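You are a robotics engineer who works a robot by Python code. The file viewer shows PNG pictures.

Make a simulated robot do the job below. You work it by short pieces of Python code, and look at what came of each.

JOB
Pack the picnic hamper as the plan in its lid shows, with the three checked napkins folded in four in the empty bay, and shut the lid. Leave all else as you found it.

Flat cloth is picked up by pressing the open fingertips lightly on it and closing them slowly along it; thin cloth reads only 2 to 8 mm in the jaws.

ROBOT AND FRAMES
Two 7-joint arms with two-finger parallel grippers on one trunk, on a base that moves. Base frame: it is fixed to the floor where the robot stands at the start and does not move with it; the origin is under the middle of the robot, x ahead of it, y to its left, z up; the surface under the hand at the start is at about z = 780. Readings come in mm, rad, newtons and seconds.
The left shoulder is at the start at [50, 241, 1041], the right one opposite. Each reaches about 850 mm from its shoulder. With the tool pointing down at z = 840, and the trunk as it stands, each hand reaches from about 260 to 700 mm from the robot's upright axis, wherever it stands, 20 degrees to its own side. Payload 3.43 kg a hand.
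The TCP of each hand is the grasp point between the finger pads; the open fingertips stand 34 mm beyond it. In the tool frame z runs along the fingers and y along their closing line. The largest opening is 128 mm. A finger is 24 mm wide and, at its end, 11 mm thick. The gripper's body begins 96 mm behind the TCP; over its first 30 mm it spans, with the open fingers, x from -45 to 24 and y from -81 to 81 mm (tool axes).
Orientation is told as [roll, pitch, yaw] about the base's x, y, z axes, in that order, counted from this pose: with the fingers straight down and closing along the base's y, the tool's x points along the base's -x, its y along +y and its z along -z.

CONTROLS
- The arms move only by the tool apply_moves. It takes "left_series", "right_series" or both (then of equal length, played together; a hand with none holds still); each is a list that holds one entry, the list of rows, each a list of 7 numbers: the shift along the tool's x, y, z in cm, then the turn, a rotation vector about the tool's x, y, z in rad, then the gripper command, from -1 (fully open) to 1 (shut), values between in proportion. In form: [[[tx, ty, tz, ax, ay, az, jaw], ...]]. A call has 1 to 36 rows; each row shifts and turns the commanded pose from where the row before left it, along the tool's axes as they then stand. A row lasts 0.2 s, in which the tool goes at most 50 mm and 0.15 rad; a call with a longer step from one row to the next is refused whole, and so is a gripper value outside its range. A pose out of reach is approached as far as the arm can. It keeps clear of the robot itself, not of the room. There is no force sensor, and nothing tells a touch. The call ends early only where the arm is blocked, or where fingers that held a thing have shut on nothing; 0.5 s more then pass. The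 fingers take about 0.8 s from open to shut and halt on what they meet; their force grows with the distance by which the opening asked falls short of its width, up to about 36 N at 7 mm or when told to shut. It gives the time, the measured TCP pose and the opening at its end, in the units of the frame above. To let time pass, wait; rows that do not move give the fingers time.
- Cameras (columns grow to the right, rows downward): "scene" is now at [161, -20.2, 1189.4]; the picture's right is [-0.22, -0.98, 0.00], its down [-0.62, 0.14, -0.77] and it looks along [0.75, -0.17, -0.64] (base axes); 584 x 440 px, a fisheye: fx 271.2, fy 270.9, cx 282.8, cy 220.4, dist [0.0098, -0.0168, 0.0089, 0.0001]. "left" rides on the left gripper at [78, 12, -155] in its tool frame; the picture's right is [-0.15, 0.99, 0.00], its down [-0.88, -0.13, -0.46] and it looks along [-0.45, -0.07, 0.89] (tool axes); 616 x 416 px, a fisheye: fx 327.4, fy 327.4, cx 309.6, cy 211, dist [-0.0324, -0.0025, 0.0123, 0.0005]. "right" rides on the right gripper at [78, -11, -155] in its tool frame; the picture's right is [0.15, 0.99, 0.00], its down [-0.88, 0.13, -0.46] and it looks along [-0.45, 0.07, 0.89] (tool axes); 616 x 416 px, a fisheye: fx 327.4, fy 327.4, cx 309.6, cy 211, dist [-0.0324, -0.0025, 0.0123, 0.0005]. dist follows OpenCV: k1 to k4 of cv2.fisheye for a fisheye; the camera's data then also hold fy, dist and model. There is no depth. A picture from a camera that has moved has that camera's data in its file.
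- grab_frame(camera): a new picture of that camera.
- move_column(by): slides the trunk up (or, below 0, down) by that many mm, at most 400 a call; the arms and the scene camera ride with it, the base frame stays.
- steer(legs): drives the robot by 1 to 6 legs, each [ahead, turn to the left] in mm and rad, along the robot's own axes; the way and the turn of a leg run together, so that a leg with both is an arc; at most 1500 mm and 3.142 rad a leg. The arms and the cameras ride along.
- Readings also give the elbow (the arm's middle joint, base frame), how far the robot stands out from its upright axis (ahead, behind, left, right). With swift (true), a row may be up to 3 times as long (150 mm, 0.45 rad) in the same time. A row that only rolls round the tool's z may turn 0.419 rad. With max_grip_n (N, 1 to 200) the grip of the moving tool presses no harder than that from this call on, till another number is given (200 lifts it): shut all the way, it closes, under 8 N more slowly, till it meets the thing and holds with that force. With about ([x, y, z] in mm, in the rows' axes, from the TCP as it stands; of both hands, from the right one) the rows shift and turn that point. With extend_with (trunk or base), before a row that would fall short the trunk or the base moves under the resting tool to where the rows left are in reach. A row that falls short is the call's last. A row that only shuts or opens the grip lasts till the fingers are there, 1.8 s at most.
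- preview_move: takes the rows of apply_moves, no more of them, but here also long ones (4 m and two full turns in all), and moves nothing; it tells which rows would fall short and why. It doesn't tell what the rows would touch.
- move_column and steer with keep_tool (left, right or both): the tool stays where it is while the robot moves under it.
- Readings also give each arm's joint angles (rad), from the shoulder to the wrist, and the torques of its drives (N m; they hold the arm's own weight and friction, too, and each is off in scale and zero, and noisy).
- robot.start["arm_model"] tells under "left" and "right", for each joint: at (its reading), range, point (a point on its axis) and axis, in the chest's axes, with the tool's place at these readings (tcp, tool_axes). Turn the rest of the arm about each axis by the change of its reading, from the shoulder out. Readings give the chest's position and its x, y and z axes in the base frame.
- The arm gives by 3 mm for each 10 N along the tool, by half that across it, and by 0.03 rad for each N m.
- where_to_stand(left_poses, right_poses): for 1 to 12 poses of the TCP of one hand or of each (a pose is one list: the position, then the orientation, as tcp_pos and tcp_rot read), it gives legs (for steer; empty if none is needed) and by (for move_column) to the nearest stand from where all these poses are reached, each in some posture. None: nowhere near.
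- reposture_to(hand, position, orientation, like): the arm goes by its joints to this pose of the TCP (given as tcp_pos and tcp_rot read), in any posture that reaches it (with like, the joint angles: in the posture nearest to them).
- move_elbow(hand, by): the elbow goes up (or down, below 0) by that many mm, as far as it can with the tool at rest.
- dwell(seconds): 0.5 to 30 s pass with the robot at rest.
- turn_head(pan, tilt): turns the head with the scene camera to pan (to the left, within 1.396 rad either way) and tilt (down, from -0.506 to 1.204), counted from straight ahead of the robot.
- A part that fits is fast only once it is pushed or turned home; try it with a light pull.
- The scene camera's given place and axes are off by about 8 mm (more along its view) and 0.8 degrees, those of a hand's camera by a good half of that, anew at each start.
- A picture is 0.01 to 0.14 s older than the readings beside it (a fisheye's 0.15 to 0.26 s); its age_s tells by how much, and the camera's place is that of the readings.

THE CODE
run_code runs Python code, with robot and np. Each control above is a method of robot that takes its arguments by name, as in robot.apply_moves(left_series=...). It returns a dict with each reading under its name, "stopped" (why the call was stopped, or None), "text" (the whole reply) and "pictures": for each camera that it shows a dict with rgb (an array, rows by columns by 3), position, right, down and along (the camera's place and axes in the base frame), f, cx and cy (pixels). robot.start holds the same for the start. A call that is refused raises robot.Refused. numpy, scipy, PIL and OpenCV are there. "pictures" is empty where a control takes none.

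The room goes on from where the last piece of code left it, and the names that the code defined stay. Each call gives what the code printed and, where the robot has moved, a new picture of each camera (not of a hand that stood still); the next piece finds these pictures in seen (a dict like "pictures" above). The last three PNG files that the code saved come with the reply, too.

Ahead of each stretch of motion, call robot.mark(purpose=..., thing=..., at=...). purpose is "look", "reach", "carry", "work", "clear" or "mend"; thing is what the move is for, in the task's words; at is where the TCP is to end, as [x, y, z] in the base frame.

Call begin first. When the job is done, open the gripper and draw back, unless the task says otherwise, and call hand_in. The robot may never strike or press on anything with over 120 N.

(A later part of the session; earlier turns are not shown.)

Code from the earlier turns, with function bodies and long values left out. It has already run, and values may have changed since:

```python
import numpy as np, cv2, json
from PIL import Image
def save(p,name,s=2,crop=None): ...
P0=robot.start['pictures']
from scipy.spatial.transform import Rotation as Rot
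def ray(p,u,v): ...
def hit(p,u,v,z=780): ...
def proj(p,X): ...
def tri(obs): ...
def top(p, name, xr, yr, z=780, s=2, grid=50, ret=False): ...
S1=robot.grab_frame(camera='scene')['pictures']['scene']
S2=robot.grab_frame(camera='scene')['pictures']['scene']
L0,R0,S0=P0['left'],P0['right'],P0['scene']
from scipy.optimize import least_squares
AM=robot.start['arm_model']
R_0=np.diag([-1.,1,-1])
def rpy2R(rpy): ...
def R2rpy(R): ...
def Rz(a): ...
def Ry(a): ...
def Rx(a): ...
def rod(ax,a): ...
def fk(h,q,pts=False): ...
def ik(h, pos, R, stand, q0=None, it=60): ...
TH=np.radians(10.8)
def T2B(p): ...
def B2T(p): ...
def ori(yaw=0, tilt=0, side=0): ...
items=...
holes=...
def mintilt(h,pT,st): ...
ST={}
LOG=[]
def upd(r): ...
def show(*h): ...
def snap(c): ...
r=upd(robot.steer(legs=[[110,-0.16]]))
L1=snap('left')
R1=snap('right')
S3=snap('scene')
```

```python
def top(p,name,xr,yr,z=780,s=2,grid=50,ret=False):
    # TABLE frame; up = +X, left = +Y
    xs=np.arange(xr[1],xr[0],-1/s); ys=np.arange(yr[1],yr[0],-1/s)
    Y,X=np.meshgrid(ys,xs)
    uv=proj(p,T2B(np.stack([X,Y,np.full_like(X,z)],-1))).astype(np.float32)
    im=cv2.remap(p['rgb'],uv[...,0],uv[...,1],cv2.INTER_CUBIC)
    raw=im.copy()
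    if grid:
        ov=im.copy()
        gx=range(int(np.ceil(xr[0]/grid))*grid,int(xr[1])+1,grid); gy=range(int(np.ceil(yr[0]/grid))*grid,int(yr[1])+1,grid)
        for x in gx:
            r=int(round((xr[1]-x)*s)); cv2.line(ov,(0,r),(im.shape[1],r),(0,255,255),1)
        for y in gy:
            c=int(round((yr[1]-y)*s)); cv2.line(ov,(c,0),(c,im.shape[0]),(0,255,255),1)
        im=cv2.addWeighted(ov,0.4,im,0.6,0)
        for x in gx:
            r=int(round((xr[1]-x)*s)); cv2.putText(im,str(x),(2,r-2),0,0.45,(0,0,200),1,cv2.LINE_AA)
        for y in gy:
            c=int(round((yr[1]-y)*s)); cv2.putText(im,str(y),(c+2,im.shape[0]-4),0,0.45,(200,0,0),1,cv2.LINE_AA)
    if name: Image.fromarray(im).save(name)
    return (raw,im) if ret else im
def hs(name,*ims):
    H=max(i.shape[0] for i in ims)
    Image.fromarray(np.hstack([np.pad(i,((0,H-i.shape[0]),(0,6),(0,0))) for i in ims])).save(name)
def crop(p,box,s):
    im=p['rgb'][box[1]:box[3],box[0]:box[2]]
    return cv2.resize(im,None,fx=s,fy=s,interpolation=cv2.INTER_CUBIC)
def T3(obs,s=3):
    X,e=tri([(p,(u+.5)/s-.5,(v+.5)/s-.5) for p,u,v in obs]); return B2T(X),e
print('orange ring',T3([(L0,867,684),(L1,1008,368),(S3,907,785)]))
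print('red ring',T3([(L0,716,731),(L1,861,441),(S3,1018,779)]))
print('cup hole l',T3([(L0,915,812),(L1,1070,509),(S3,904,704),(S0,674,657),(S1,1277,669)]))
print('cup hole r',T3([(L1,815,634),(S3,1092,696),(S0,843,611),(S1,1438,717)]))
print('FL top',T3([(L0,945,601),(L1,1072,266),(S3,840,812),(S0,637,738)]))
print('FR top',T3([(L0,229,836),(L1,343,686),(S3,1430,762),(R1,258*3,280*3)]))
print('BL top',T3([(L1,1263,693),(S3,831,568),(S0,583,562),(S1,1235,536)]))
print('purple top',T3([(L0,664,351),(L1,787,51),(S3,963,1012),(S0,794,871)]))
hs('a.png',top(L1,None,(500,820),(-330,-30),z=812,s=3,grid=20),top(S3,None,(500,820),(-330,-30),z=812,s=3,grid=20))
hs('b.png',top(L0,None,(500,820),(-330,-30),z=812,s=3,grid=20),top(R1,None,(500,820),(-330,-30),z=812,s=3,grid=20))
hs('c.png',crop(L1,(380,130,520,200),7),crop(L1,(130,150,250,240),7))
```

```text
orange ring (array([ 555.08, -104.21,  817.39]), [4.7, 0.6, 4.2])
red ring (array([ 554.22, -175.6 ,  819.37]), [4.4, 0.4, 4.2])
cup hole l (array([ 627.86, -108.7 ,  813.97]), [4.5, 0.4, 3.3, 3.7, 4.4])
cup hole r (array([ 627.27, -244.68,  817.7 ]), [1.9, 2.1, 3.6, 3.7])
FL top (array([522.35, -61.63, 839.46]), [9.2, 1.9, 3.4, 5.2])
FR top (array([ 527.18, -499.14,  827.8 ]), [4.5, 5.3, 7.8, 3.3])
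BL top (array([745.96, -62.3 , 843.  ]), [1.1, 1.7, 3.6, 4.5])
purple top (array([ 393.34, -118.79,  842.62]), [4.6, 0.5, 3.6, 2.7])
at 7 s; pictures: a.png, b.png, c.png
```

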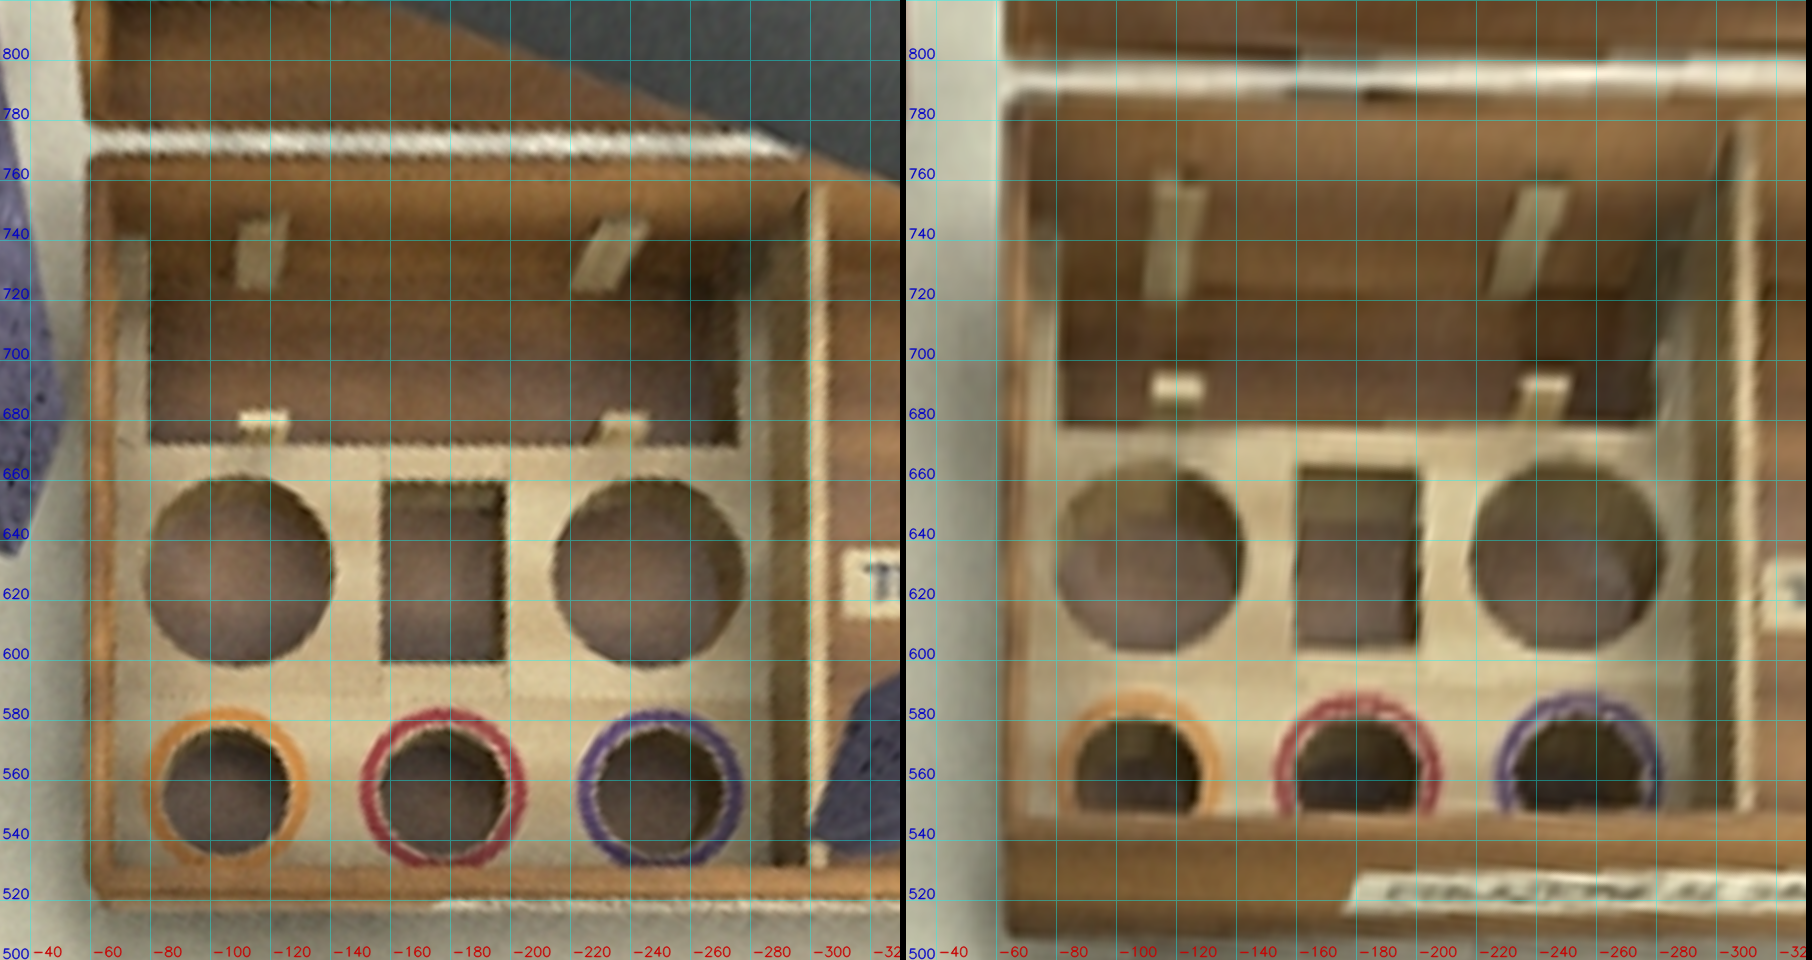

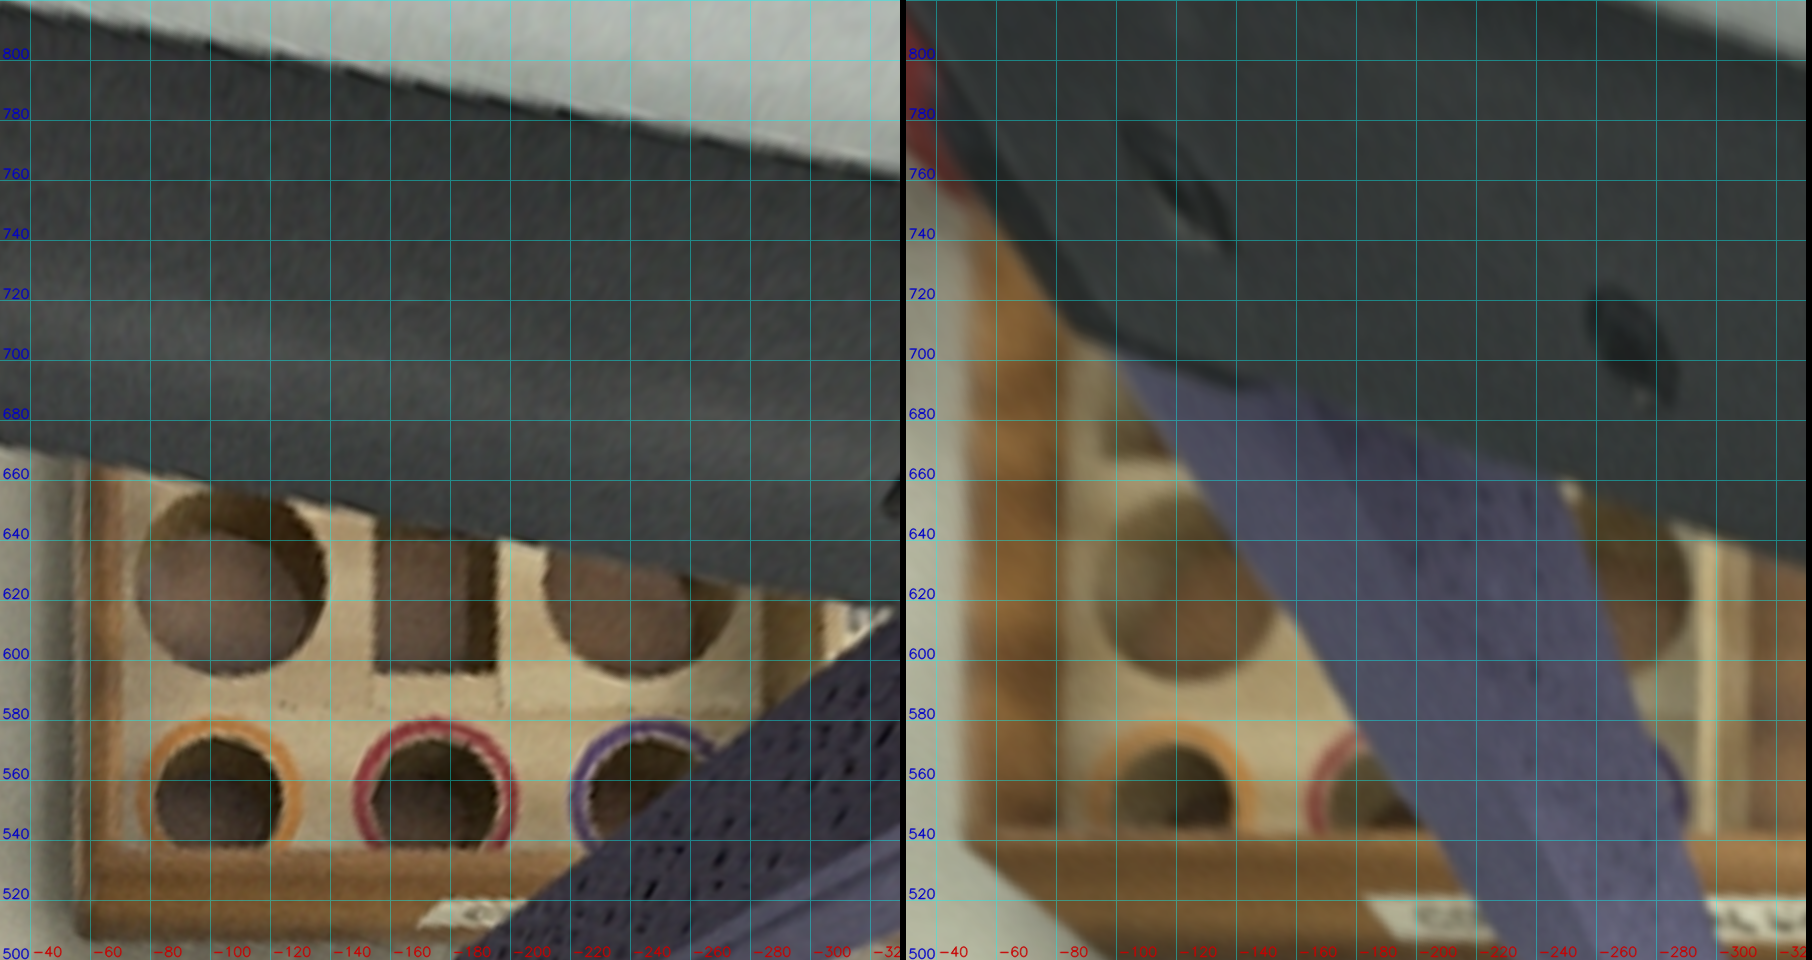

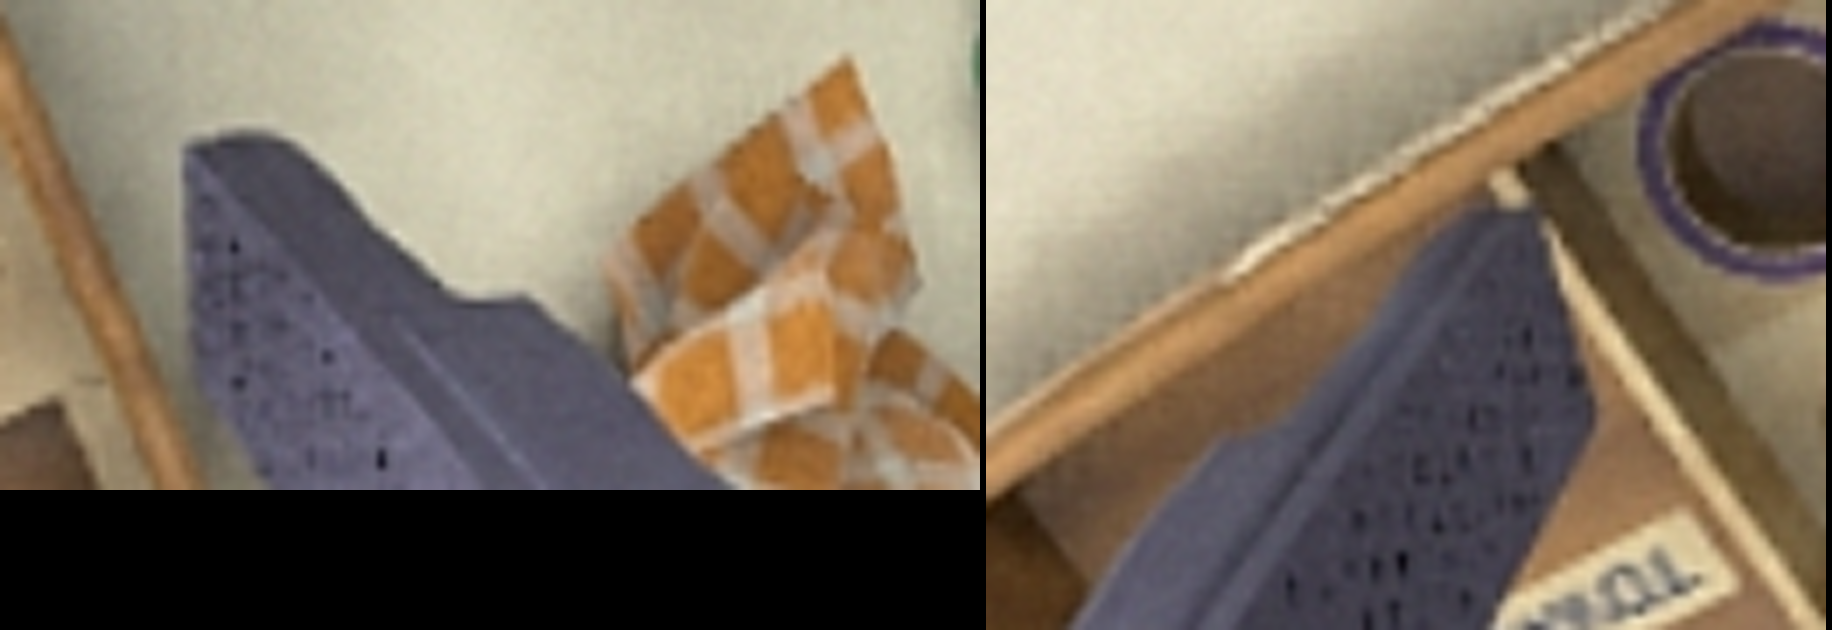

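```python
from scipy.ndimage import map_coordinates, gaussian_filter1d
def samp(p,XT):
    uv=proj(p,T2B(XT)); im=p['rgb'].astype(float)
    return np.stack([map_coordinates(im[...,c],[uv[...,1],uv[...,0]],order=3 if False else 1,mode='nearest') for c in range(3)],-1)
def circ(p,c,r,z,ang=(0,360),w=6,feat='lum',pol=1,fixr=False,it=3):
    c=np.array(c,float); a=np.radians(np.linspace(ang[0],ang[1],90,endpoint=False)); u=np.stack([np.cos(a),np.sin(a)],-1)
    for k in range(it):
        rr=np.arange(r-w,r+w,0.2)
        XY=c+rr[None,:,None]*u[:,None,:]
        v=samp(p,np.concatenate([XY,np.full(XY.shape[:2]+(1,),z)],-1))
        if feat=='col': g=np.linalg.norm(gaussian_filter1d(v,3,axis=1,order=1),axis=-1)
        else:
            f=v.mean(-1) if feat=='lum' else v@np.array(feat,float)
            g=pol*gaussian_filter1d(f,3,axis=1,order=1)
        i=g.argmax(1); pts=XY[np.arange(len(a)),i]
        fun=(lambda x:np.linalg.norm(pts-x[:2],axis=1)-(r if fixr else x[2]))
        s=least_squares(fun,[*c,r],loss='cauchy',f_scale=0.4)
        c=s.x[:2]; r=r if fixr else s.x[2]; w=max(2.5,w*0.6)
    return c,r,float((np.abs(s.fun)<0.7).mean())
OBS=[]
def addc(name,p,c,r,z,**k):
    c,r,q=circ(p,c,r,z,**k); uv=proj(p,T2B([*c,z])); print(name,p['cam'],c,round(r,2),round(q,2))
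    if q>0.5:
        for o in list(OBS):
            if o[0]==name and o[1] is p: OBS[:]=[x for x in OBS if x is not o]
        OBS.append((name,p,uv,1.0))
    return c,r
for p in (S0,S1,S2,L0,R0): p['stand']=0
for p in (S3,L1,R1): p['stand']=1
Z=812
addc('ho',L1,(556,-105),21,Z,w=3);addc('hr',L1,(556,-177),21,Z,w=3);addc('hp',L1,(556,-249),21,Z,w=3)
addc('c1',L1,(629,-109),31.5,Z,w=3);addc('c2',L1,(629,-245),31.5,Z,w=3)
addc('ho',L0,(553,-102.5),21,Z,w=3,ang=(-130,130));addc('hr',L0,(553,-175),21,Z,w=3,ang=(-130,130))
addc('c1',L0,(626,-106.5),31.5,Z,w=3,ang=(30,300));addc('c2',L0,(625,-242),31.5,Z,w=3,ang=(80,250),fixr=True)
addc('ho',S3,(560,-107),21,Z,w=3,ang=(-115,115));addc('hr',S3,(560,-180),21,Z,w=3,ang=(-115,115));addc('hp',S3,(560,-253),21,Z,w=3,ang=(-115,115))
addc('c1',S3,(634,-111),32,Z,w=3);addc('c2',S3,(634,-249),32,Z,w=3)
addc('ho',R1,(551,-118),21,Z,w=3,ang=(-115,115));addc('c1',R1,(624,-122),31,Z,w=3,ang=(0,250))
for S in (S0,S1,S2):
    addc('c1',S,(636,-110),32,Z,w=7);addc('c2',S,(636,-250),32,Z,w=7)
for p,(u,v,s) in [(L0,(664,351,3)),(L1,(787,51,3)),(S3,(963,1012,3)),(S0,(794,871,3)),(S1,(1295,928,3))]:
    c=B2T(hit(p,u/s,v/s,840))[:2]; addc('purple',p,c,20,840,w=3,feat='col')
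for p,(u,v,s) in [(L0,(1371,268,3)),(S3,(504,937,3)),(S0,(345,925,3)),(S1,(874,727,3))]:
    c=B2T(hit(p,u/s,v/s,840))[:2]; addc('orange',p,c,20,840,w=3,feat='col')
for p,(u,v,s) in [(L0,(1601,104,3)),(S3,(310,980,3)),(S0,(169,1017,3)),(S1,(664,706,3))]:
    c=B2T(hit(p,u/s,v/s,860))[:2]; addc('cup1',p,c,28,860,w=3,feat='col')
for p in (L1,R1):
    h=p['cam']; R=rpy2R(p['st'][h+'_tcp_rot']); t=np.array(p['st'][h+'_tcp_pos'])
    print(h,R.T@(p['position']-t),[proj(p,t+R@np.array([x,y,34.])) for y in(64,-64) for x in (12,-12)])
hs('a.png',crop(R1,(380,160,460,240),8),crop(R1,(150,130,230,210),8))
hs('b.png',crop(S3,(260,140,300,180),12),crop(S3,(365,160,405,200),12),crop(S3,(475,265,580,320),8))
```

```text
ho left [ 556.27 -105.29] 21.13 0.94
hr left [ 556.17 -177.52] 20.78 0.96
hp left [ 556.16 -249.79] 20.62 0.97
c1 left [ 629.6  -109.18] 32.16 0.93
c2 left [ 629.21 -245.97] 32.01 0.97
ho left [ 553.34 -102.83] 21.04 0.94
hr left [ 553.06 -175.07] 20.54 0.89
c1 left [ 626.47 -106.76] 32.16 0.97
c2 left [ 625.11 -242.87] 31.5 0.96
ho scene [ 560.52 -106.98] 20.92 0.86
hr scene [ 560.37 -180.39] 20.83 0.84
hp scene [ 560.29 -253.97] 20.93 0.71
c1 scene [ 634.27 -111.  ] 32.36 0.77
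c2 scene [ 634.71 -249.87] 32.48 0.8
ho right [ 551.91 -119.14] 19.86 0.88
c1 right [ 623.84 -123.55] 31.21 0.89
c1 scene [ 630.28 -112.01] 32.25 0.63
c2 scene [ 631.97 -250.41] 32.01 0.57
c1 scene [ 637.99 -107.56] 32.89 0.74
c2 scene [ 639.25 -248.11] 32.73 0.69
c1 scene [ 626.29 -108.52] 31.96 0.83
c2 scene [ 627.76 -246.02] 32.26 0.77
purple left [ 390.92 -116.74] 20.59 0.9
purple left [ 392.74 -118.78] 20.36 0.99
purple scene [ 395.95 -120.42] 20.87 0.87
purple scene [ 395.42 -121.5 ] 20.38 0.76
purple scene [ 399.07 -118.51] 20.4 0.83
orange left [439.65 134.04] 20.52 0.86
orange scene [442.13 127.98] 23.48 0.58
orange scene [442.3  130.18] 20.55 0.81
orange scene [446.39 136.24] 20.56 0.74
cup1 left [391.33 242.38] 29.79 0.78
cup1 scene [395.53 238.43] 29.26 0.7
cup1 scene [392.51 236.49] 29.15 0.77
cup1 scene [395.35 244.21] 29.31 0.86
left [  77.64   11.1  -155.56] [array([409.09, 154.53]), array([410.14, 189.45]), array([209.48, 182.38]), array([218.87, 214.98])]
right [  77.34  -11.58 -154.9 ] [array([411.08, 182.14]), array([401.68, 214.83]), array([210.8 , 154.47]), array([209.78, 189.52])]
at 7 s; pictures: a.png, b.png
```

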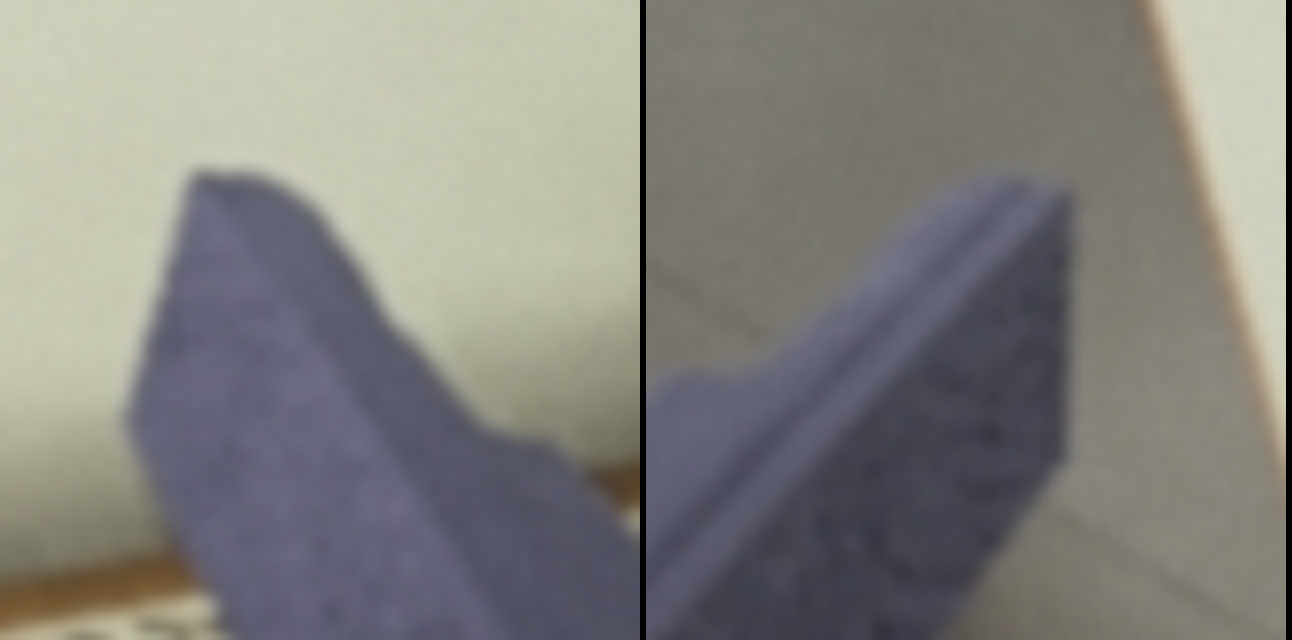

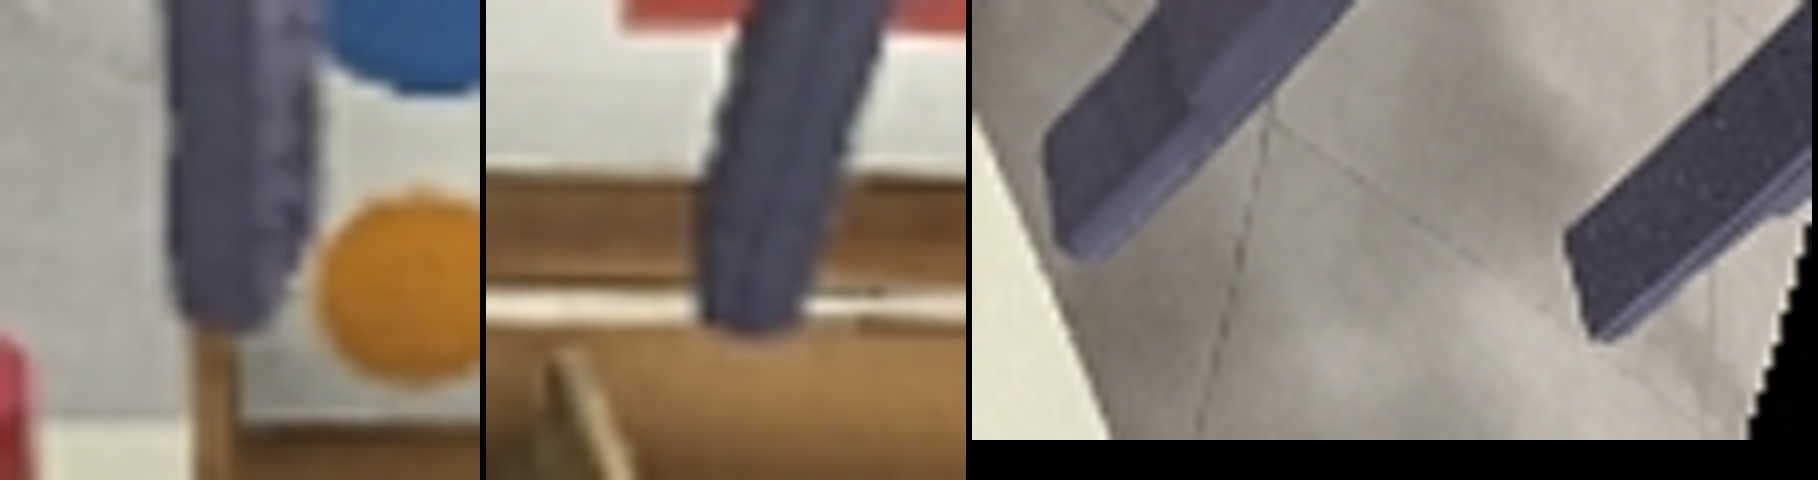

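```python
def addp(name,p,u,v,s=3,w=0.6): OBS.append((name,p,np.array([(u+.5)/s-.5,(v+.5)/s-.5]),w))
for a in [(L0,84,469),(S0,1356,817),(S3,1515,1073),(R0,356*1.2,357*1.2),(R1,205*3+1,99*3+1),(S2,1276*1.2,476*1.2)]: addp('tNR',*a,w=0.5)
for a in [(L0,229,836),(L1,343,686),(S3,1430,762),(R1,258*3,279*3)]: addp('FRtop',*a,w=0.4)
for a in [(L1,1263,693),(S3,831,568),(S0,583,562),(S1,1235,536)]: addp('BLtop',*a,w=0.4)
for a in [(L0,932,557),(S0,652,799),(S1,1195,780),(S3,843,862),(L1,1052,249),(S2,717*1.2,246*1.2)]: addp('FLbot',*a,w=0.4)
for a in [(L1,1505,415),(S3,597,674),(S1,992,571),(S0,388,709),(S2,499*1.2,149*1.2)]: addp('ocorner',*a,w=0.5)
TIPS={'left':[((11,64,34),(405.9,150.6)),((-11,64,34),(407.0,182.7)),((11,-64,34),(208.4,179.3)),((-11,-64,34),(216.9,208.4))],
      'right':[((11,64,34),(403.6,181.4)),((-11,64,34),(395.2,212.1)),((11,-64,34),(203.2,153.1)),((-11,-64,34),(202.3,187.1))]}
def toolpose(p,h):
    return np.array(p['st'][h+'_tcp_pos']),rpy2R(p['st'][h+'_tcp_rot'])
def camR(p):
    M=np.stack([p['right'],p['down'],p['along']],1); U,_,V=np.linalg.svd(M); return U@V
MOUNT={}
for h,ps in (('left',(L0,L1)),('right',(R0,R1))):
    ts=[];Rs=[]
    for p in ps:
        t,R=toolpose(p,h); ts.append(R.T@(p['position']-t)); Rs.append(R.T@camR(p))
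    MOUNT[h]=(np.mean(ts,0),Rot.from_matrix(Rs).mean().as_matrix()); print(h,ts)
CAL={c:np.zeros(6) for c in('left','right','scene')}
def fix(p,cal=None,base=None):
    cal=CAL[p['cam']] if cal is None else cal
    src=p.get('raw',p)
    R=camR(src); pos=src['position']+R@cal[:3]; R=R@Rot.from_rotvec(cal[3:]).as_matrix()
    if base is not None:
        B=Rz(base[3]); pos=B@(pos-[100,0,0])+[100,0,0]+base[:3]; R=B@R
    q=dict(p); q.update(position=pos,right=R[:,0],down=R[:,1],along=R[:,2],raw=src); return q
PRIZ={'tNR':(780,3),'FLbot':(780,3),'ocorner':(783,3)}
EXTRA=[]  # (scene pic, hand, tool point, uv)
EXTRA+= [(S3,'left',(12,68,34),(260+225/12-.5,140+335/12-.5)),(S3,'left',(12,-68,34),(365+(752-486)/12-.5,160+342/12-.5)),
         (S3,'right',(11,-64,34),(475+(1595-972)/8-.5,265+342/8-.5)),(S3,'right',(-11,-64,34),(475+(1563-972)/8-.5,265+235/8-.5))]
def BA(ref=1,verbose=True):
    global CAL,PTS,BASES
    names=sorted({o[0] for o in OBS}); names=[n for n in names if sum(o[0]==n for o in OBS)>1]
    obs=[o for o in OBS if o[0] in names]
    pics=[];
    for o in obs:
        if not any(o[1] is q for q in pics): pics.append(o[1])
    X0=np.array([tri([(o[1],*o[2]) for o in obs if o[0]==n])[0] for n in names])
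    stands=sorted({p['stand'] for p in pics}-{ref})
    def un(x):
        cal={c:x[6*i:6*i+6]*[1,1,1,.002,.002,.002] for i,c in enumerate(('left','right','scene'))}
        k=18; b={s:x[k+4*i:k+4*i+4]*[1,1,1,.002] for i,s in enumerate(stands)}; k+=4*len(stands)
        pp=x[k:k+6*len(pics)].reshape(-1,6); k+=6*len(pics)
        return cal,b,pp,x[k:].reshape(-1,3)
    def f(x,det=False):
        cal,b,pp,X=un(x); res=[]
        for i,p in enumerate(pics):
            q=fix(p,cal[p['cam']]+pp[i]*[1,1,1,.002,.002,.002],b.get(p['stand']))
            oo=[o for o in obs if o[1] is p]
            e=(proj(q,X[[names.index(o[0]) for o in oo]])-np.array([o[2] for o in oo]))
            if det: print(p['cam'],p['stand'],{o[0]:np.round(ee,1).tolist() for o,ee in zip(oo,e)})
            res.append((e*np.array([o[3] for o in oo])[:,None]/0.4).ravel())
        for h in('left','right'):
            t,R=MOUNT[h]; q=dict(L0); q.pop('raw',None); q.update(position=t,right=R[:,0],down=R[:,1],along=R[:,2]); q=fix(q,cal[h])
            e=proj(q,[a for a,_ in TIPS[h]])-np.array([u for _,u in TIPS[h]]); res.append(e.ravel()/1.0)
            if det: print('tips',h,e.ravel())
        for p,h,a,u in EXTRA:
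            t,R=toolpose(p,h); e=proj(fix(p,cal['scene']),t+R@np.array(a,float))-u; res.append(e/1.5)
            if det: print('extra',e)
        res.append(x[:12]/np.array([2.6,2.6,2.6,2.3,2.3,2.3]*2)); res.append(x[12:18]/[4,4,7,4,4,4])
        res.append(x[18:18+4*len(stands)]/np.array([2,2,1,1.5]*len(stands)))
        res.append((pp/[.5,.5,.5,.6,.6,.6]).ravel())
        res.append([(X[names.index(n),2]-z)/s for n,(z,s) in PRIZ.items() if n in names])
        hz=[X[names.index(n),2] for n in('ho','hr','hp','c1','c2') if n in names]; res.append((np.array(hz)-np.mean(hz))/0.3)
        return np.concatenate(res)
    x0=np.r_[np.zeros(18+4*len(stands)+6*len(pics)),X0.ravel()]
    s=least_squares(f,x0,loss='soft_l1',f_scale=2)
    CAL,BASES,pp,X=un(s.x); PTS={n:B2T(x) for n,x in zip(names,X)}
    if verbose>1: f(s.x,True)
    for c in CAL: print(c,CAL[c][:3],np.degrees(CAL[c][3:]))
    print(BASES,'cost',s.cost)
    for n in names: print(n,PTS[n])
BA(verbose=2)
```

```text
left [array([  77.77,   11.26, -155.46]), array([  77.64,   11.1 , -155.56])]
right [array([  77.5,  -11.6, -154.8]), array([  77.34,  -11.58, -154.9 ])]
left 1 {'ho': [0.1, 0.1], 'hr': [-0.0, 0.0], 'hp': [-0.1, -0.0], 'c1': [0.1, -0.0], 'c2': [-0.1, -0.0], 'purple': [0.1, -0.1], 'FRtop': [-0.1, 0.4], 'BLtop': [-0.1, 0.1], 'FLbot': [-0.1, -0.2], 'ocorner': [-0.1, -0.4]}
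left 0 {'ho': [0.0, 0.1], 'hr': [0.1, -0.0], 'c1': [0.0, -0.1], 'c2': [0.1, 0.2], 'purple': [-0.1, -0.0], 'orange': [-0.1, -0.1], 'cup1': [0.0, 0.1], 'tNR': [-0.6, -0.8], 'FRtop': [-0.2, 0.3], 'FLbot': [0.6, 0.1]}
scene 1 {'ho': [0.3, 0.2], 'hr': [0.1, 0.1], 'hp': [-0.1, -0.1], 'c1': [0.2, 0.2], 'c2': [0.0, 0.1], 'purple': [0.3, -0.4], 'orange': [-1.1, -1.0], 'cup1': [0.1, 0.3], 'tNR': [-0.3, -0.5], 'FRtop': [-0.2, 0.6], 'BLtop': [-0.1, 0.1], 'FLbot': [0.3, -0.4], 'ocorner': [-0.2, 0.2]}
right 1 {'ho': [0.1, -0.1], 'c1': [0.0, 0.2], 'tNR': [0.0, -0.1], 'FRtop': [0.1, -0.2]}
scene 0 {'c1': [0.0, -0.1], 'c2': [0.1, 0.0], 'purple': [0.0, 0.1], 'orange': [0.3, 0.1], 'cup1': [-0.3, 0.1], 'tNR': [0.0, 0.6], 'BLtop': [-0.2, -0.1], 'FLbot': [-0.4, 0.1], 'ocorner': [0.1, 0.1]}
scene 0 {'c1': [0.2, 0.2], 'c2': [-0.1, 0.2], 'purple': [-0.3, 0.0], 'orange': [0.2, 0.3], 'cup1': [0.1, -0.1], 'BLtop': [-0.0, 0.0], 'FLbot': [-0.1, 1.1], 'ocorner': [0.5, -2.0]}
scene 0 {'c1': [-0.3, -0.1], 'c2': [-0.2, -0.1], 'tNR': [0.1, -0.7], 'FLbot': [0.8, -0.5], 'ocorner': [0.1, 0.0]}
right 0 {'tNR': [-0.1, 0.4]}
tips left [-0.32  0.44 -0.16  0.24  0.25 -0.42  0.26  0.14]
tips right [-0.06  0.12 -0.19 -0.48  0.1   0.96  0.21 -0.94]
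extra [ 0.25 -0.75]
extra [-2.63 -1.16]
extra [-1.28 -0.65]
extra [-0.34  0.36]
left [ 2.59  3.17 -2.11] [-0.1  -0.25 -0.01]
right [3.02 0.67 0.24] [-0.18  0.5   0.02]
scene [ 0.4   0.88 -3.51] [-0.1  -0.26  0.38]
{0: array([ 0.18, -0.84, -0.4 ,  0.  ])} cost 29.623860412704328
BLtop [755.27 -61.89 834.69]
FLbot [524.54 -62.08 780.27]
FRtop [ 525.33 -493.29  834.13]
c1 [ 635.23 -109.88  807.08]
c2 [ 634.69 -249.8   807.11]
cup1 [395.1  246.73 855.92]
ho [ 560.62 -105.82  807.1 ]
hp [ 560.12 -253.63  807.09]
hr [ 560.3  -179.72  807.11]
ocorner [701.96 131.21 779.24]
orange [443.7  135.69 836.98]
purple [ 393.99 -118.99  838.19]
tNR [ 295.6  -508.05  776.92]
at 7 s; pictures: none, as the robot has not moved
```

```python
from scipy.spatial.transform import Slerp
JAW={'left':128.,'right':128.}
def cur(h): return B2T(ST[h+'_tcp_pos']),rpy2R(ST[h+'_tcp_rot'])
def W(p,R=None,w=None,v=45,r=0,hold=0,om=0.14): return dict(p=None if p is None else np.array(p,float),R=R,w=w,v=v,r=r,hold=hold,om=om)
def dense(h,wps,start=None):
    p0,R0_=start or cur(h); P=[p0];Rs=[R0_];Ws=[JAW[h]]
    for a in wps:
        P.append(P[-1] if a['p'] is None else a['p']); Rs.append(Rs[-1] if a['R'] is None else a['R']); Ws.append(Ws[-1] if a['w'] is None else a['w'])
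    N=60; pts=[];rot=[];ww=[];vv=[];oo=[]
    for i,a in enumerate(wps):
        t=np.arange(1,N+1)/N
        pts.append(P[i]+t[:,None]*(P[i+1]-P[i])); rv=Rot.from_matrix(Rs[i].T@Rs[i+1]).as_rotvec()
        rot.append(Rs[i]@Rot.from_rotvec(t[:,None]*rv).as_matrix()); ww.append(Ws[i]+t*(Ws[i+1]-Ws[i])); vv.append(np.full(N,a['v'])); oo.append(np.full(N,a['om']))
    pts=np.vstack([p0[None]]+pts); rot=np.concatenate([R0_[None]]+rot); ww=np.r_[JAW[h],np.concatenate(ww)]; vv=np.concatenate(vv); oo=np.concatenate(oo)
    for i,a in enumerate(wps[:-1]):
        if a['r']>0:
            c=(i+1)*N; l0=np.linalg.norm(P[i+1]-P[i]); l1=np.linalg.norm(P[i+2]-P[i+1])
            if l0<1 or l1<1: continue
            k0=int(min(.5,a['r']/l0)*N); k1=int(min(.5,a['r']/l1)*N)
            if k0<1 or k1<1: continue
            A,B,C=pts[c-k0].copy(),P[i+1],pts[c+k1].copy()
            t=np.r_[np.linspace(0,.5,k0+1)[:-1],np.linspace(.5,1,k1+1)][:,None]
            pts[c-k0:c+k1+1]=(1-t)**2*A+2*t*(1-t)*B+t*t*C
    ds=np.linalg.norm(np.diff(pts,axis=0),axis=1); da=Rot.from_matrix(np.transpose(rot[:-1],(0,2,1))@rot[1:]).magnitude()
    dt=np.maximum(np.maximum(ds/vv,da/oo),1e-6)
    for i,a in enumerate(wps):
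        if a['hold']: dt[i*N:(i+1)*N]=np.maximum(dt[i*N:(i+1)*N],a['hold']/N)
    return pts,rot,ww,dt
def sample(D,dt,ease=True):
    pts,rot,ww,_=D; T=np.r_[0,np.cumsum(dt)]; tot=T[-1]
    if ease and tot>2.5:
        n=int(np.ceil(tot+1.0)); inc=np.ones(n); inc[0]=0.55; inc[-1]=0.45
    else:
        n=max(1,int(np.ceil(tot-1e-3))); inc=np.ones(n)
    ts=np.minimum(np.cumsum(inc)/inc.sum()*tot,tot)
    sl=Slerp(T,Rot.from_matrix(rot))
    return [(np.array([np.interp(t,T,pts[:,k]) for k in range(3)]),sl(t).as_matrix(),float(np.interp(t,T,ww))) for t in ts]
def torows(h,poses,start=None):
    p,R=start or cur(h); rows=[]
    for q,Rq,w in poses:
        rows.append([*(R.T@T2B(q-p)/10),*Rot.from_matrix(R.T@Rq).as_rotvec(),float(np.clip(1-2*w/128,-1,1))]); p,R=q,Rq
    return [[float(x) for x in r] for r in rows]
def plan(left=None,right=None):
    D={h:dense(h,w) for h,w in(('left',left),('right',right)) if w}
    if len(D)==2 and len(left)==len(right):
        a,b=D['left'][3].reshape(-1,60),D['right'][3].reshape(-1,60)
        m=np.maximum(a.sum(1),b.sum(1))[:,None]
        dt=np.maximum(a,b).ravel()
        return {h:sample(D[h],dt) for h in D}
    PS={h:sample(D[h],D[h][3]) for h in D}; n=max(len(v) for v in PS.values())
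    return {h:v+[v[-1]]*(n-len(v)) for h,v in PS.items()}
def pv(left=None,right=None):
    PS=plan(left,right); kw={}
    for h in PS:
        ps=PS[h]
        if len(ps)>36: ps=ps[1::2]+[ps[-1]]
        kw[h+'_series']=[torows(h,ps)]
    r=robot.preview_move(**kw); print(len(list(PS.values())[0]),'rows:',r['text'][:900]); return r
GOAL={}
def go(left=None,right=None,mark=None,quiet=False,**kw):
    PS=plan(left,right); rows={h:torows(h,PS[h]) for h in PS}; n=len(list(rows.values())[0])
    if mark:
        h=list(PS)[0]; robot.mark(purpose=mark[0],thing=mark[1],at=[float(x) for x in T2B(PS[h][-1][0])])
    for i in range(0,n,36):
        r=upd(robot.apply_moves(**{h+'_series':[rows[h][i:i+36]] for h in rows},**kw))
        for h in PS: JAW[h]=PS[h][min(i+36,n)-1][2]
        if r['stopped']: print('STOPPED',r['stopped'],r['text'][:600]); break
    for h in PS:
        GOAL[h]=PS[h][-1]; p,R=cur(h)
        if not quiet: print(h,'at',p,'err',p-PS[h][-1][0],'rot err',np.round(Rot.from_matrix(R@PS[h][-1][1].T).as_rotvec()*57.3,1),'w',ST[h+'_grip_width'],'q',np.round(ST[h+'_joint angles'],2),'t',ST['time'])
    return r
def grip(mark=None,n=None,**hw):
    kw={h+'_series':[[[0,0,0,0,0,0,float(np.clip(1-2*w/128,-1,1))]]] for h,w in hw.items()}
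    if n: kw['max_grip_n']=n
    if mark: robot.mark(purpose=mark[0],thing=mark[1],at=ST[list(hw)[0]+'_tcp_pos'])
    r=upd(robot.apply_moves(**kw))
    for h,w in hw.items(): JAW[h]=w; print(h,'grip',ST[h+'_grip_width'],cur(h)[0],r['stopped'])
    return r
STAND=1
def pic(c):
    p=snap(c); p['stand']=STAND; return fix(p)
def mark3(p,XT,s=3,box=None,col=(0,255,255)):
    box=box or (0,0,p['rgb'].shape[1],p['rgb'].shape[0]); im=crop(p,box,s).copy()
    for u,v in proj(p,T2B(np.atleast_2d(XT))): cv2.circle(im,(int(round((u-box[0]+.5)*s-.5)),int(round((v-box[1]+.5)*s-.5))),2,col,-1)
    return im
def ring(c,r,z,n=36): a=np.linspace(0,2*np.pi,n,endpoint=False); return np.stack([c[0]+r*np.cos(a),c[1]+r*np.sin(a),np.full(n,z)],-1)
wp=[W((394,-119,905),ori(0),w=70)]
pv(left=wp); pv(left=[W((394,-119,844),ori(0),w=70),W((560,-253,900)),W((560,-253,850))])
r=go(left=wp,mark=('reach','purple jar'))
print(r['text'])
L2=pic('left')
hs('a.png',mark3(L2,np.vstack([ring((394,-119),20.6,838),ring((394,-119),19,779)])))
```

```text
6 rows: every row is in reach
14 rows: every row is in reach
left at [ 394.25 -118.68  904.8 ] err [ 0.25  0.32 -0.2 ] rot err [-0.1  0.1  0. ] w 69.8 q [ 2.07  0.24 -1.88  2.09 -1.21  1.19 -1.09] t 8.6
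time: 8.6
left_tcp_pos: [409.5, -42.7, 904.8]
left_tcp_rot: [-0.002, 0.002, 0.189]
left_grip_width: 69.8
left_joint angles: [2.073, 0.239, -1.876, 2.087, -1.208, 1.194, -1.093]
left_joint torques: [10.21, 1.49, 5.0, -2.33, 0.2, 0.17, 0.07]
left_elbow: [473.0, 233.0, 1244.0]
right_tcp_pos: [418.0, -323.6, 1009.6]
right_tcp_rot: [0.0, 0.0, -0.157]
right_grip_width: 127.9
right_joint angles: [2.232, 1.079, -1.829, 2.107, -1.14, 1.698, -2.126]
right_joint torques: [9.34, -3.96, 5.1, -1.52, -0.08, -0.05, -0.02]
right_elbow: [211.0, -536.0, 1199.0]
left joints allow a turn about the tool's z of: [1.92, -4.538]
trunk travel left (down, up): [-273.0, 128.0]
robot x, y, heading: [106.9, -11.2, -0.159]
stands out: [400.0, 280.0, 360.0, 570.0]
chest position: [109.4, -9.1, 1102.3]
chest axes: [[0.9878, -0.1558, 0.0001], [0.1558, 0.9878, 0.0002], [-0.0001, -0.0002, 1.0]]
head pan, tilt: [0.302, 0.799]
at 9 s; pictures: scene, left, a.png
```

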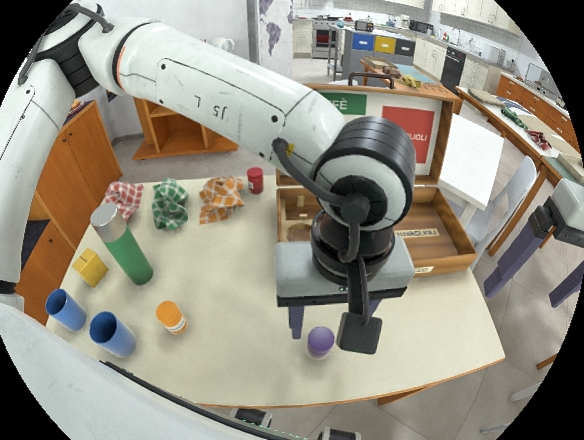

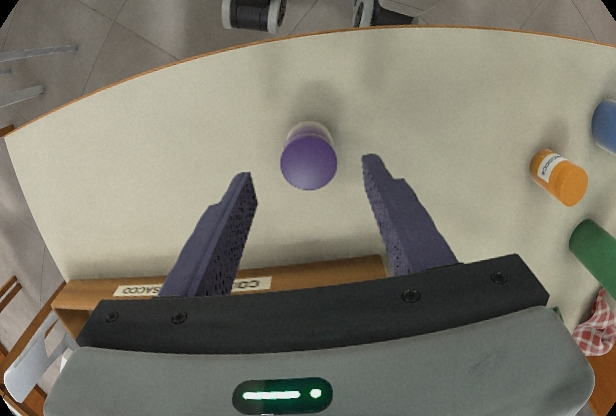

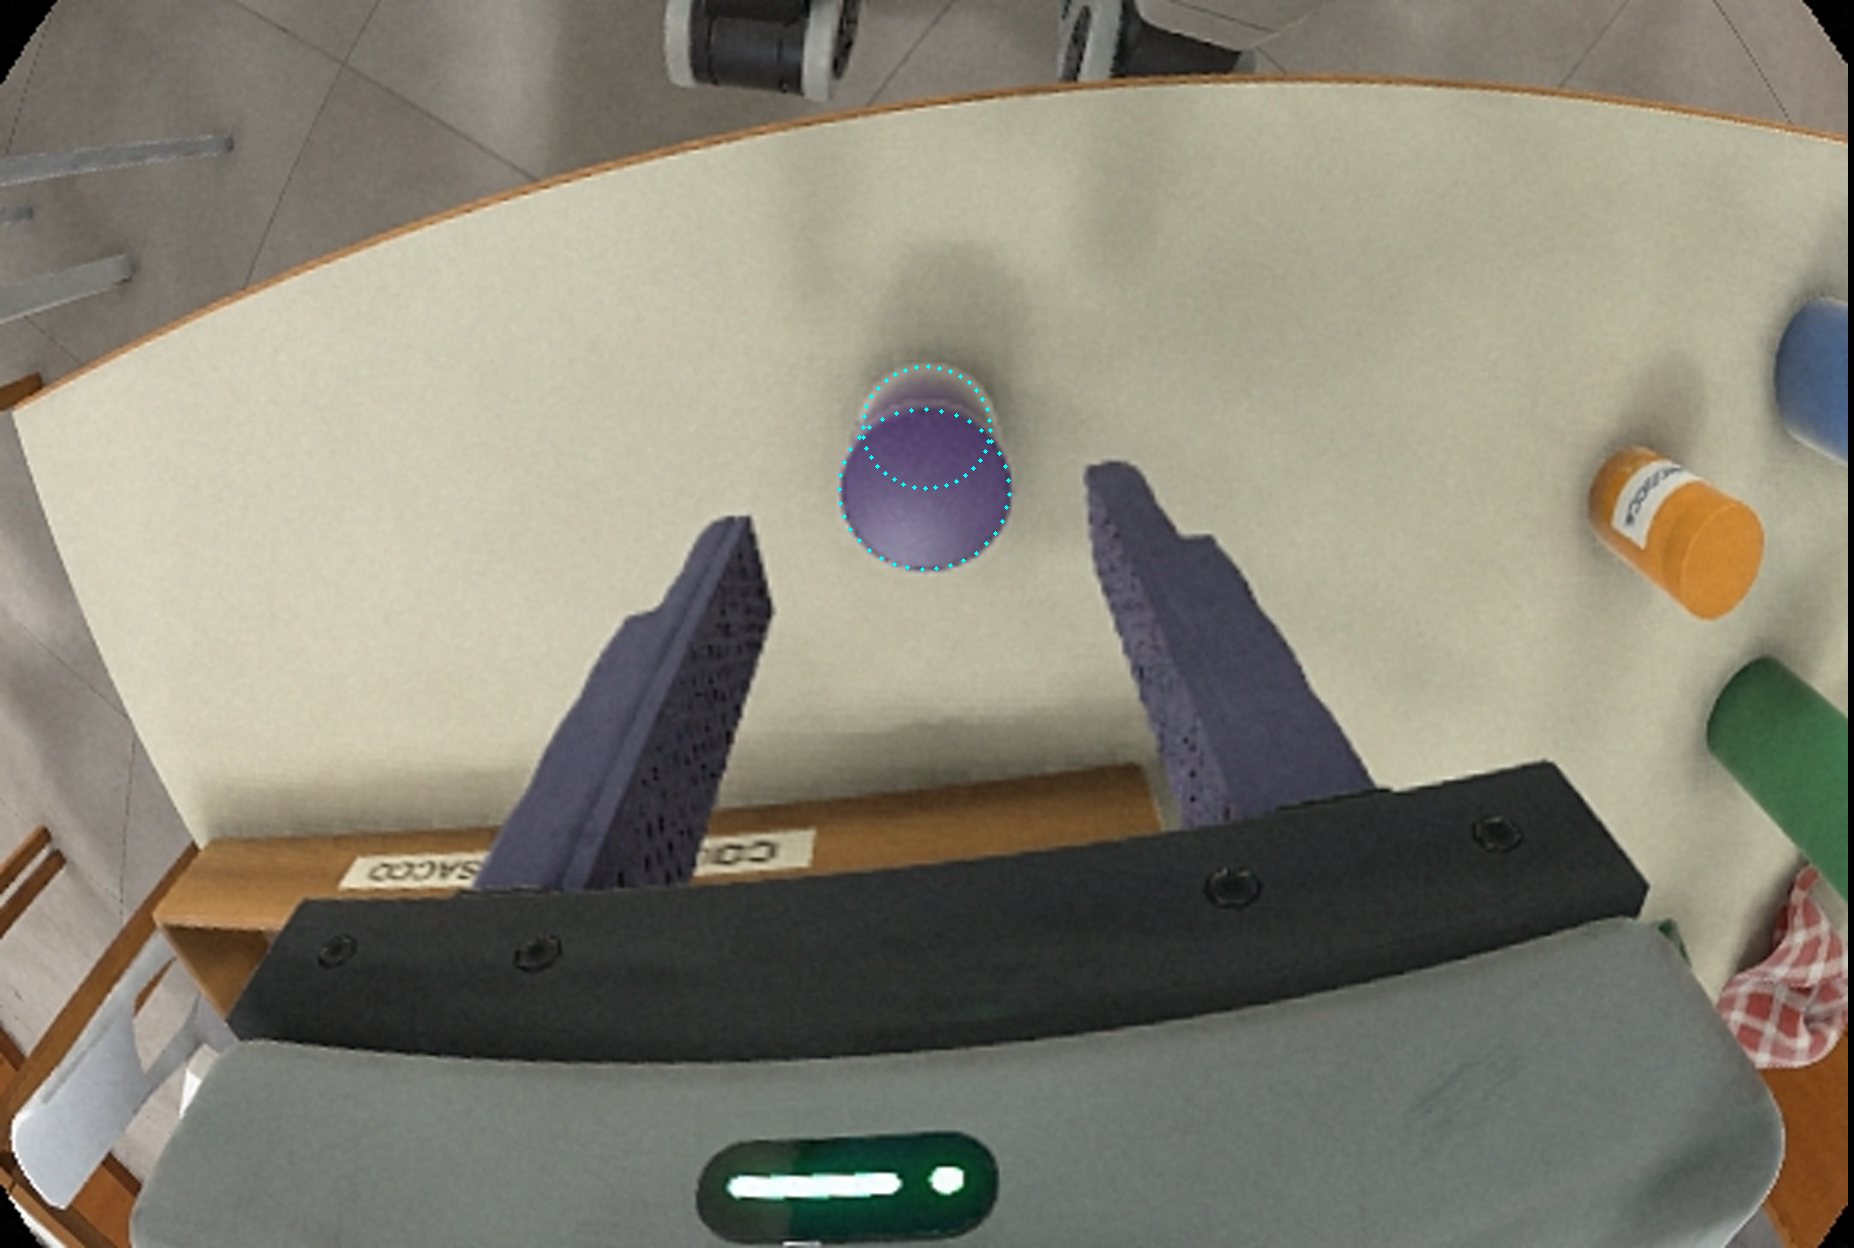

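```python
addc('purple',L2,(394,-119),20.6,838,w=3,feat='col')
addc('orange',L2,(443.7,135.7),20.6,837,w=3,feat='col')
go(left=[W((394,-119,847),w=56,v=30)],mark=('reach','purple jar'))
grip(left=0,n=15)
Lg=pic('left')
c,r_,q=circ(Lg,(394,-119),20.6,838,w=3,feat='col',ang=(100,260)); print(c,r_,q)
go(left=[W((394,-119,925),r=40),W((560,-253.6,925),r=25),W((560,-253.6,895),v=25)],mark=('carry','purple jar'))
L3=pic('left')
t,R=cur('left')
hs('a.png',mark3(L3,np.vstack([ring(t[:2],20.6,t[2]-9),ring(t[:2],19.5,t[2]-68),ring(PTS['hp'],21.3,807),ring(PTS['hr'],21.3,807),ring(PTS['ho'],21.3,807)]),5,(180,80,520,310)))
hs('b.png',mark3(Lg,np.vstack([ring((394,-119),20.6,838),ring((394,-119),19.5,779)]),5,(180,80,520,310)))
```

```text
purple left [ 394.22 -118.54] 20.93 0.99
orange left [444.76 138.36] 21.02 0.9
left at [ 393.91 -118.82  847.  ] err [-0.09  0.18  0.  ] rot err [0.  0.  0.1] w 56.2 q [ 1.97  0.19 -1.98  2.09 -1.36  1.1  -1.02] t 9.5
left grip 41.0 [ 393.64 -118.66  846.9 ] None
[ 394.4 -118.6] 20.650635457254246 0.6111111111111112
left at [ 560.27 -254.29  894.9 ] err [ 0.27 -0.69 -0.1 ] rot err [ 0.1  0.  -0. ] w 41.0 q [ 1.83 -0.08 -1.89  1.08 -1.18  1.4  -1.71] t 13.0
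at 13 s; pictures: scene, left, a.png, b.png
```

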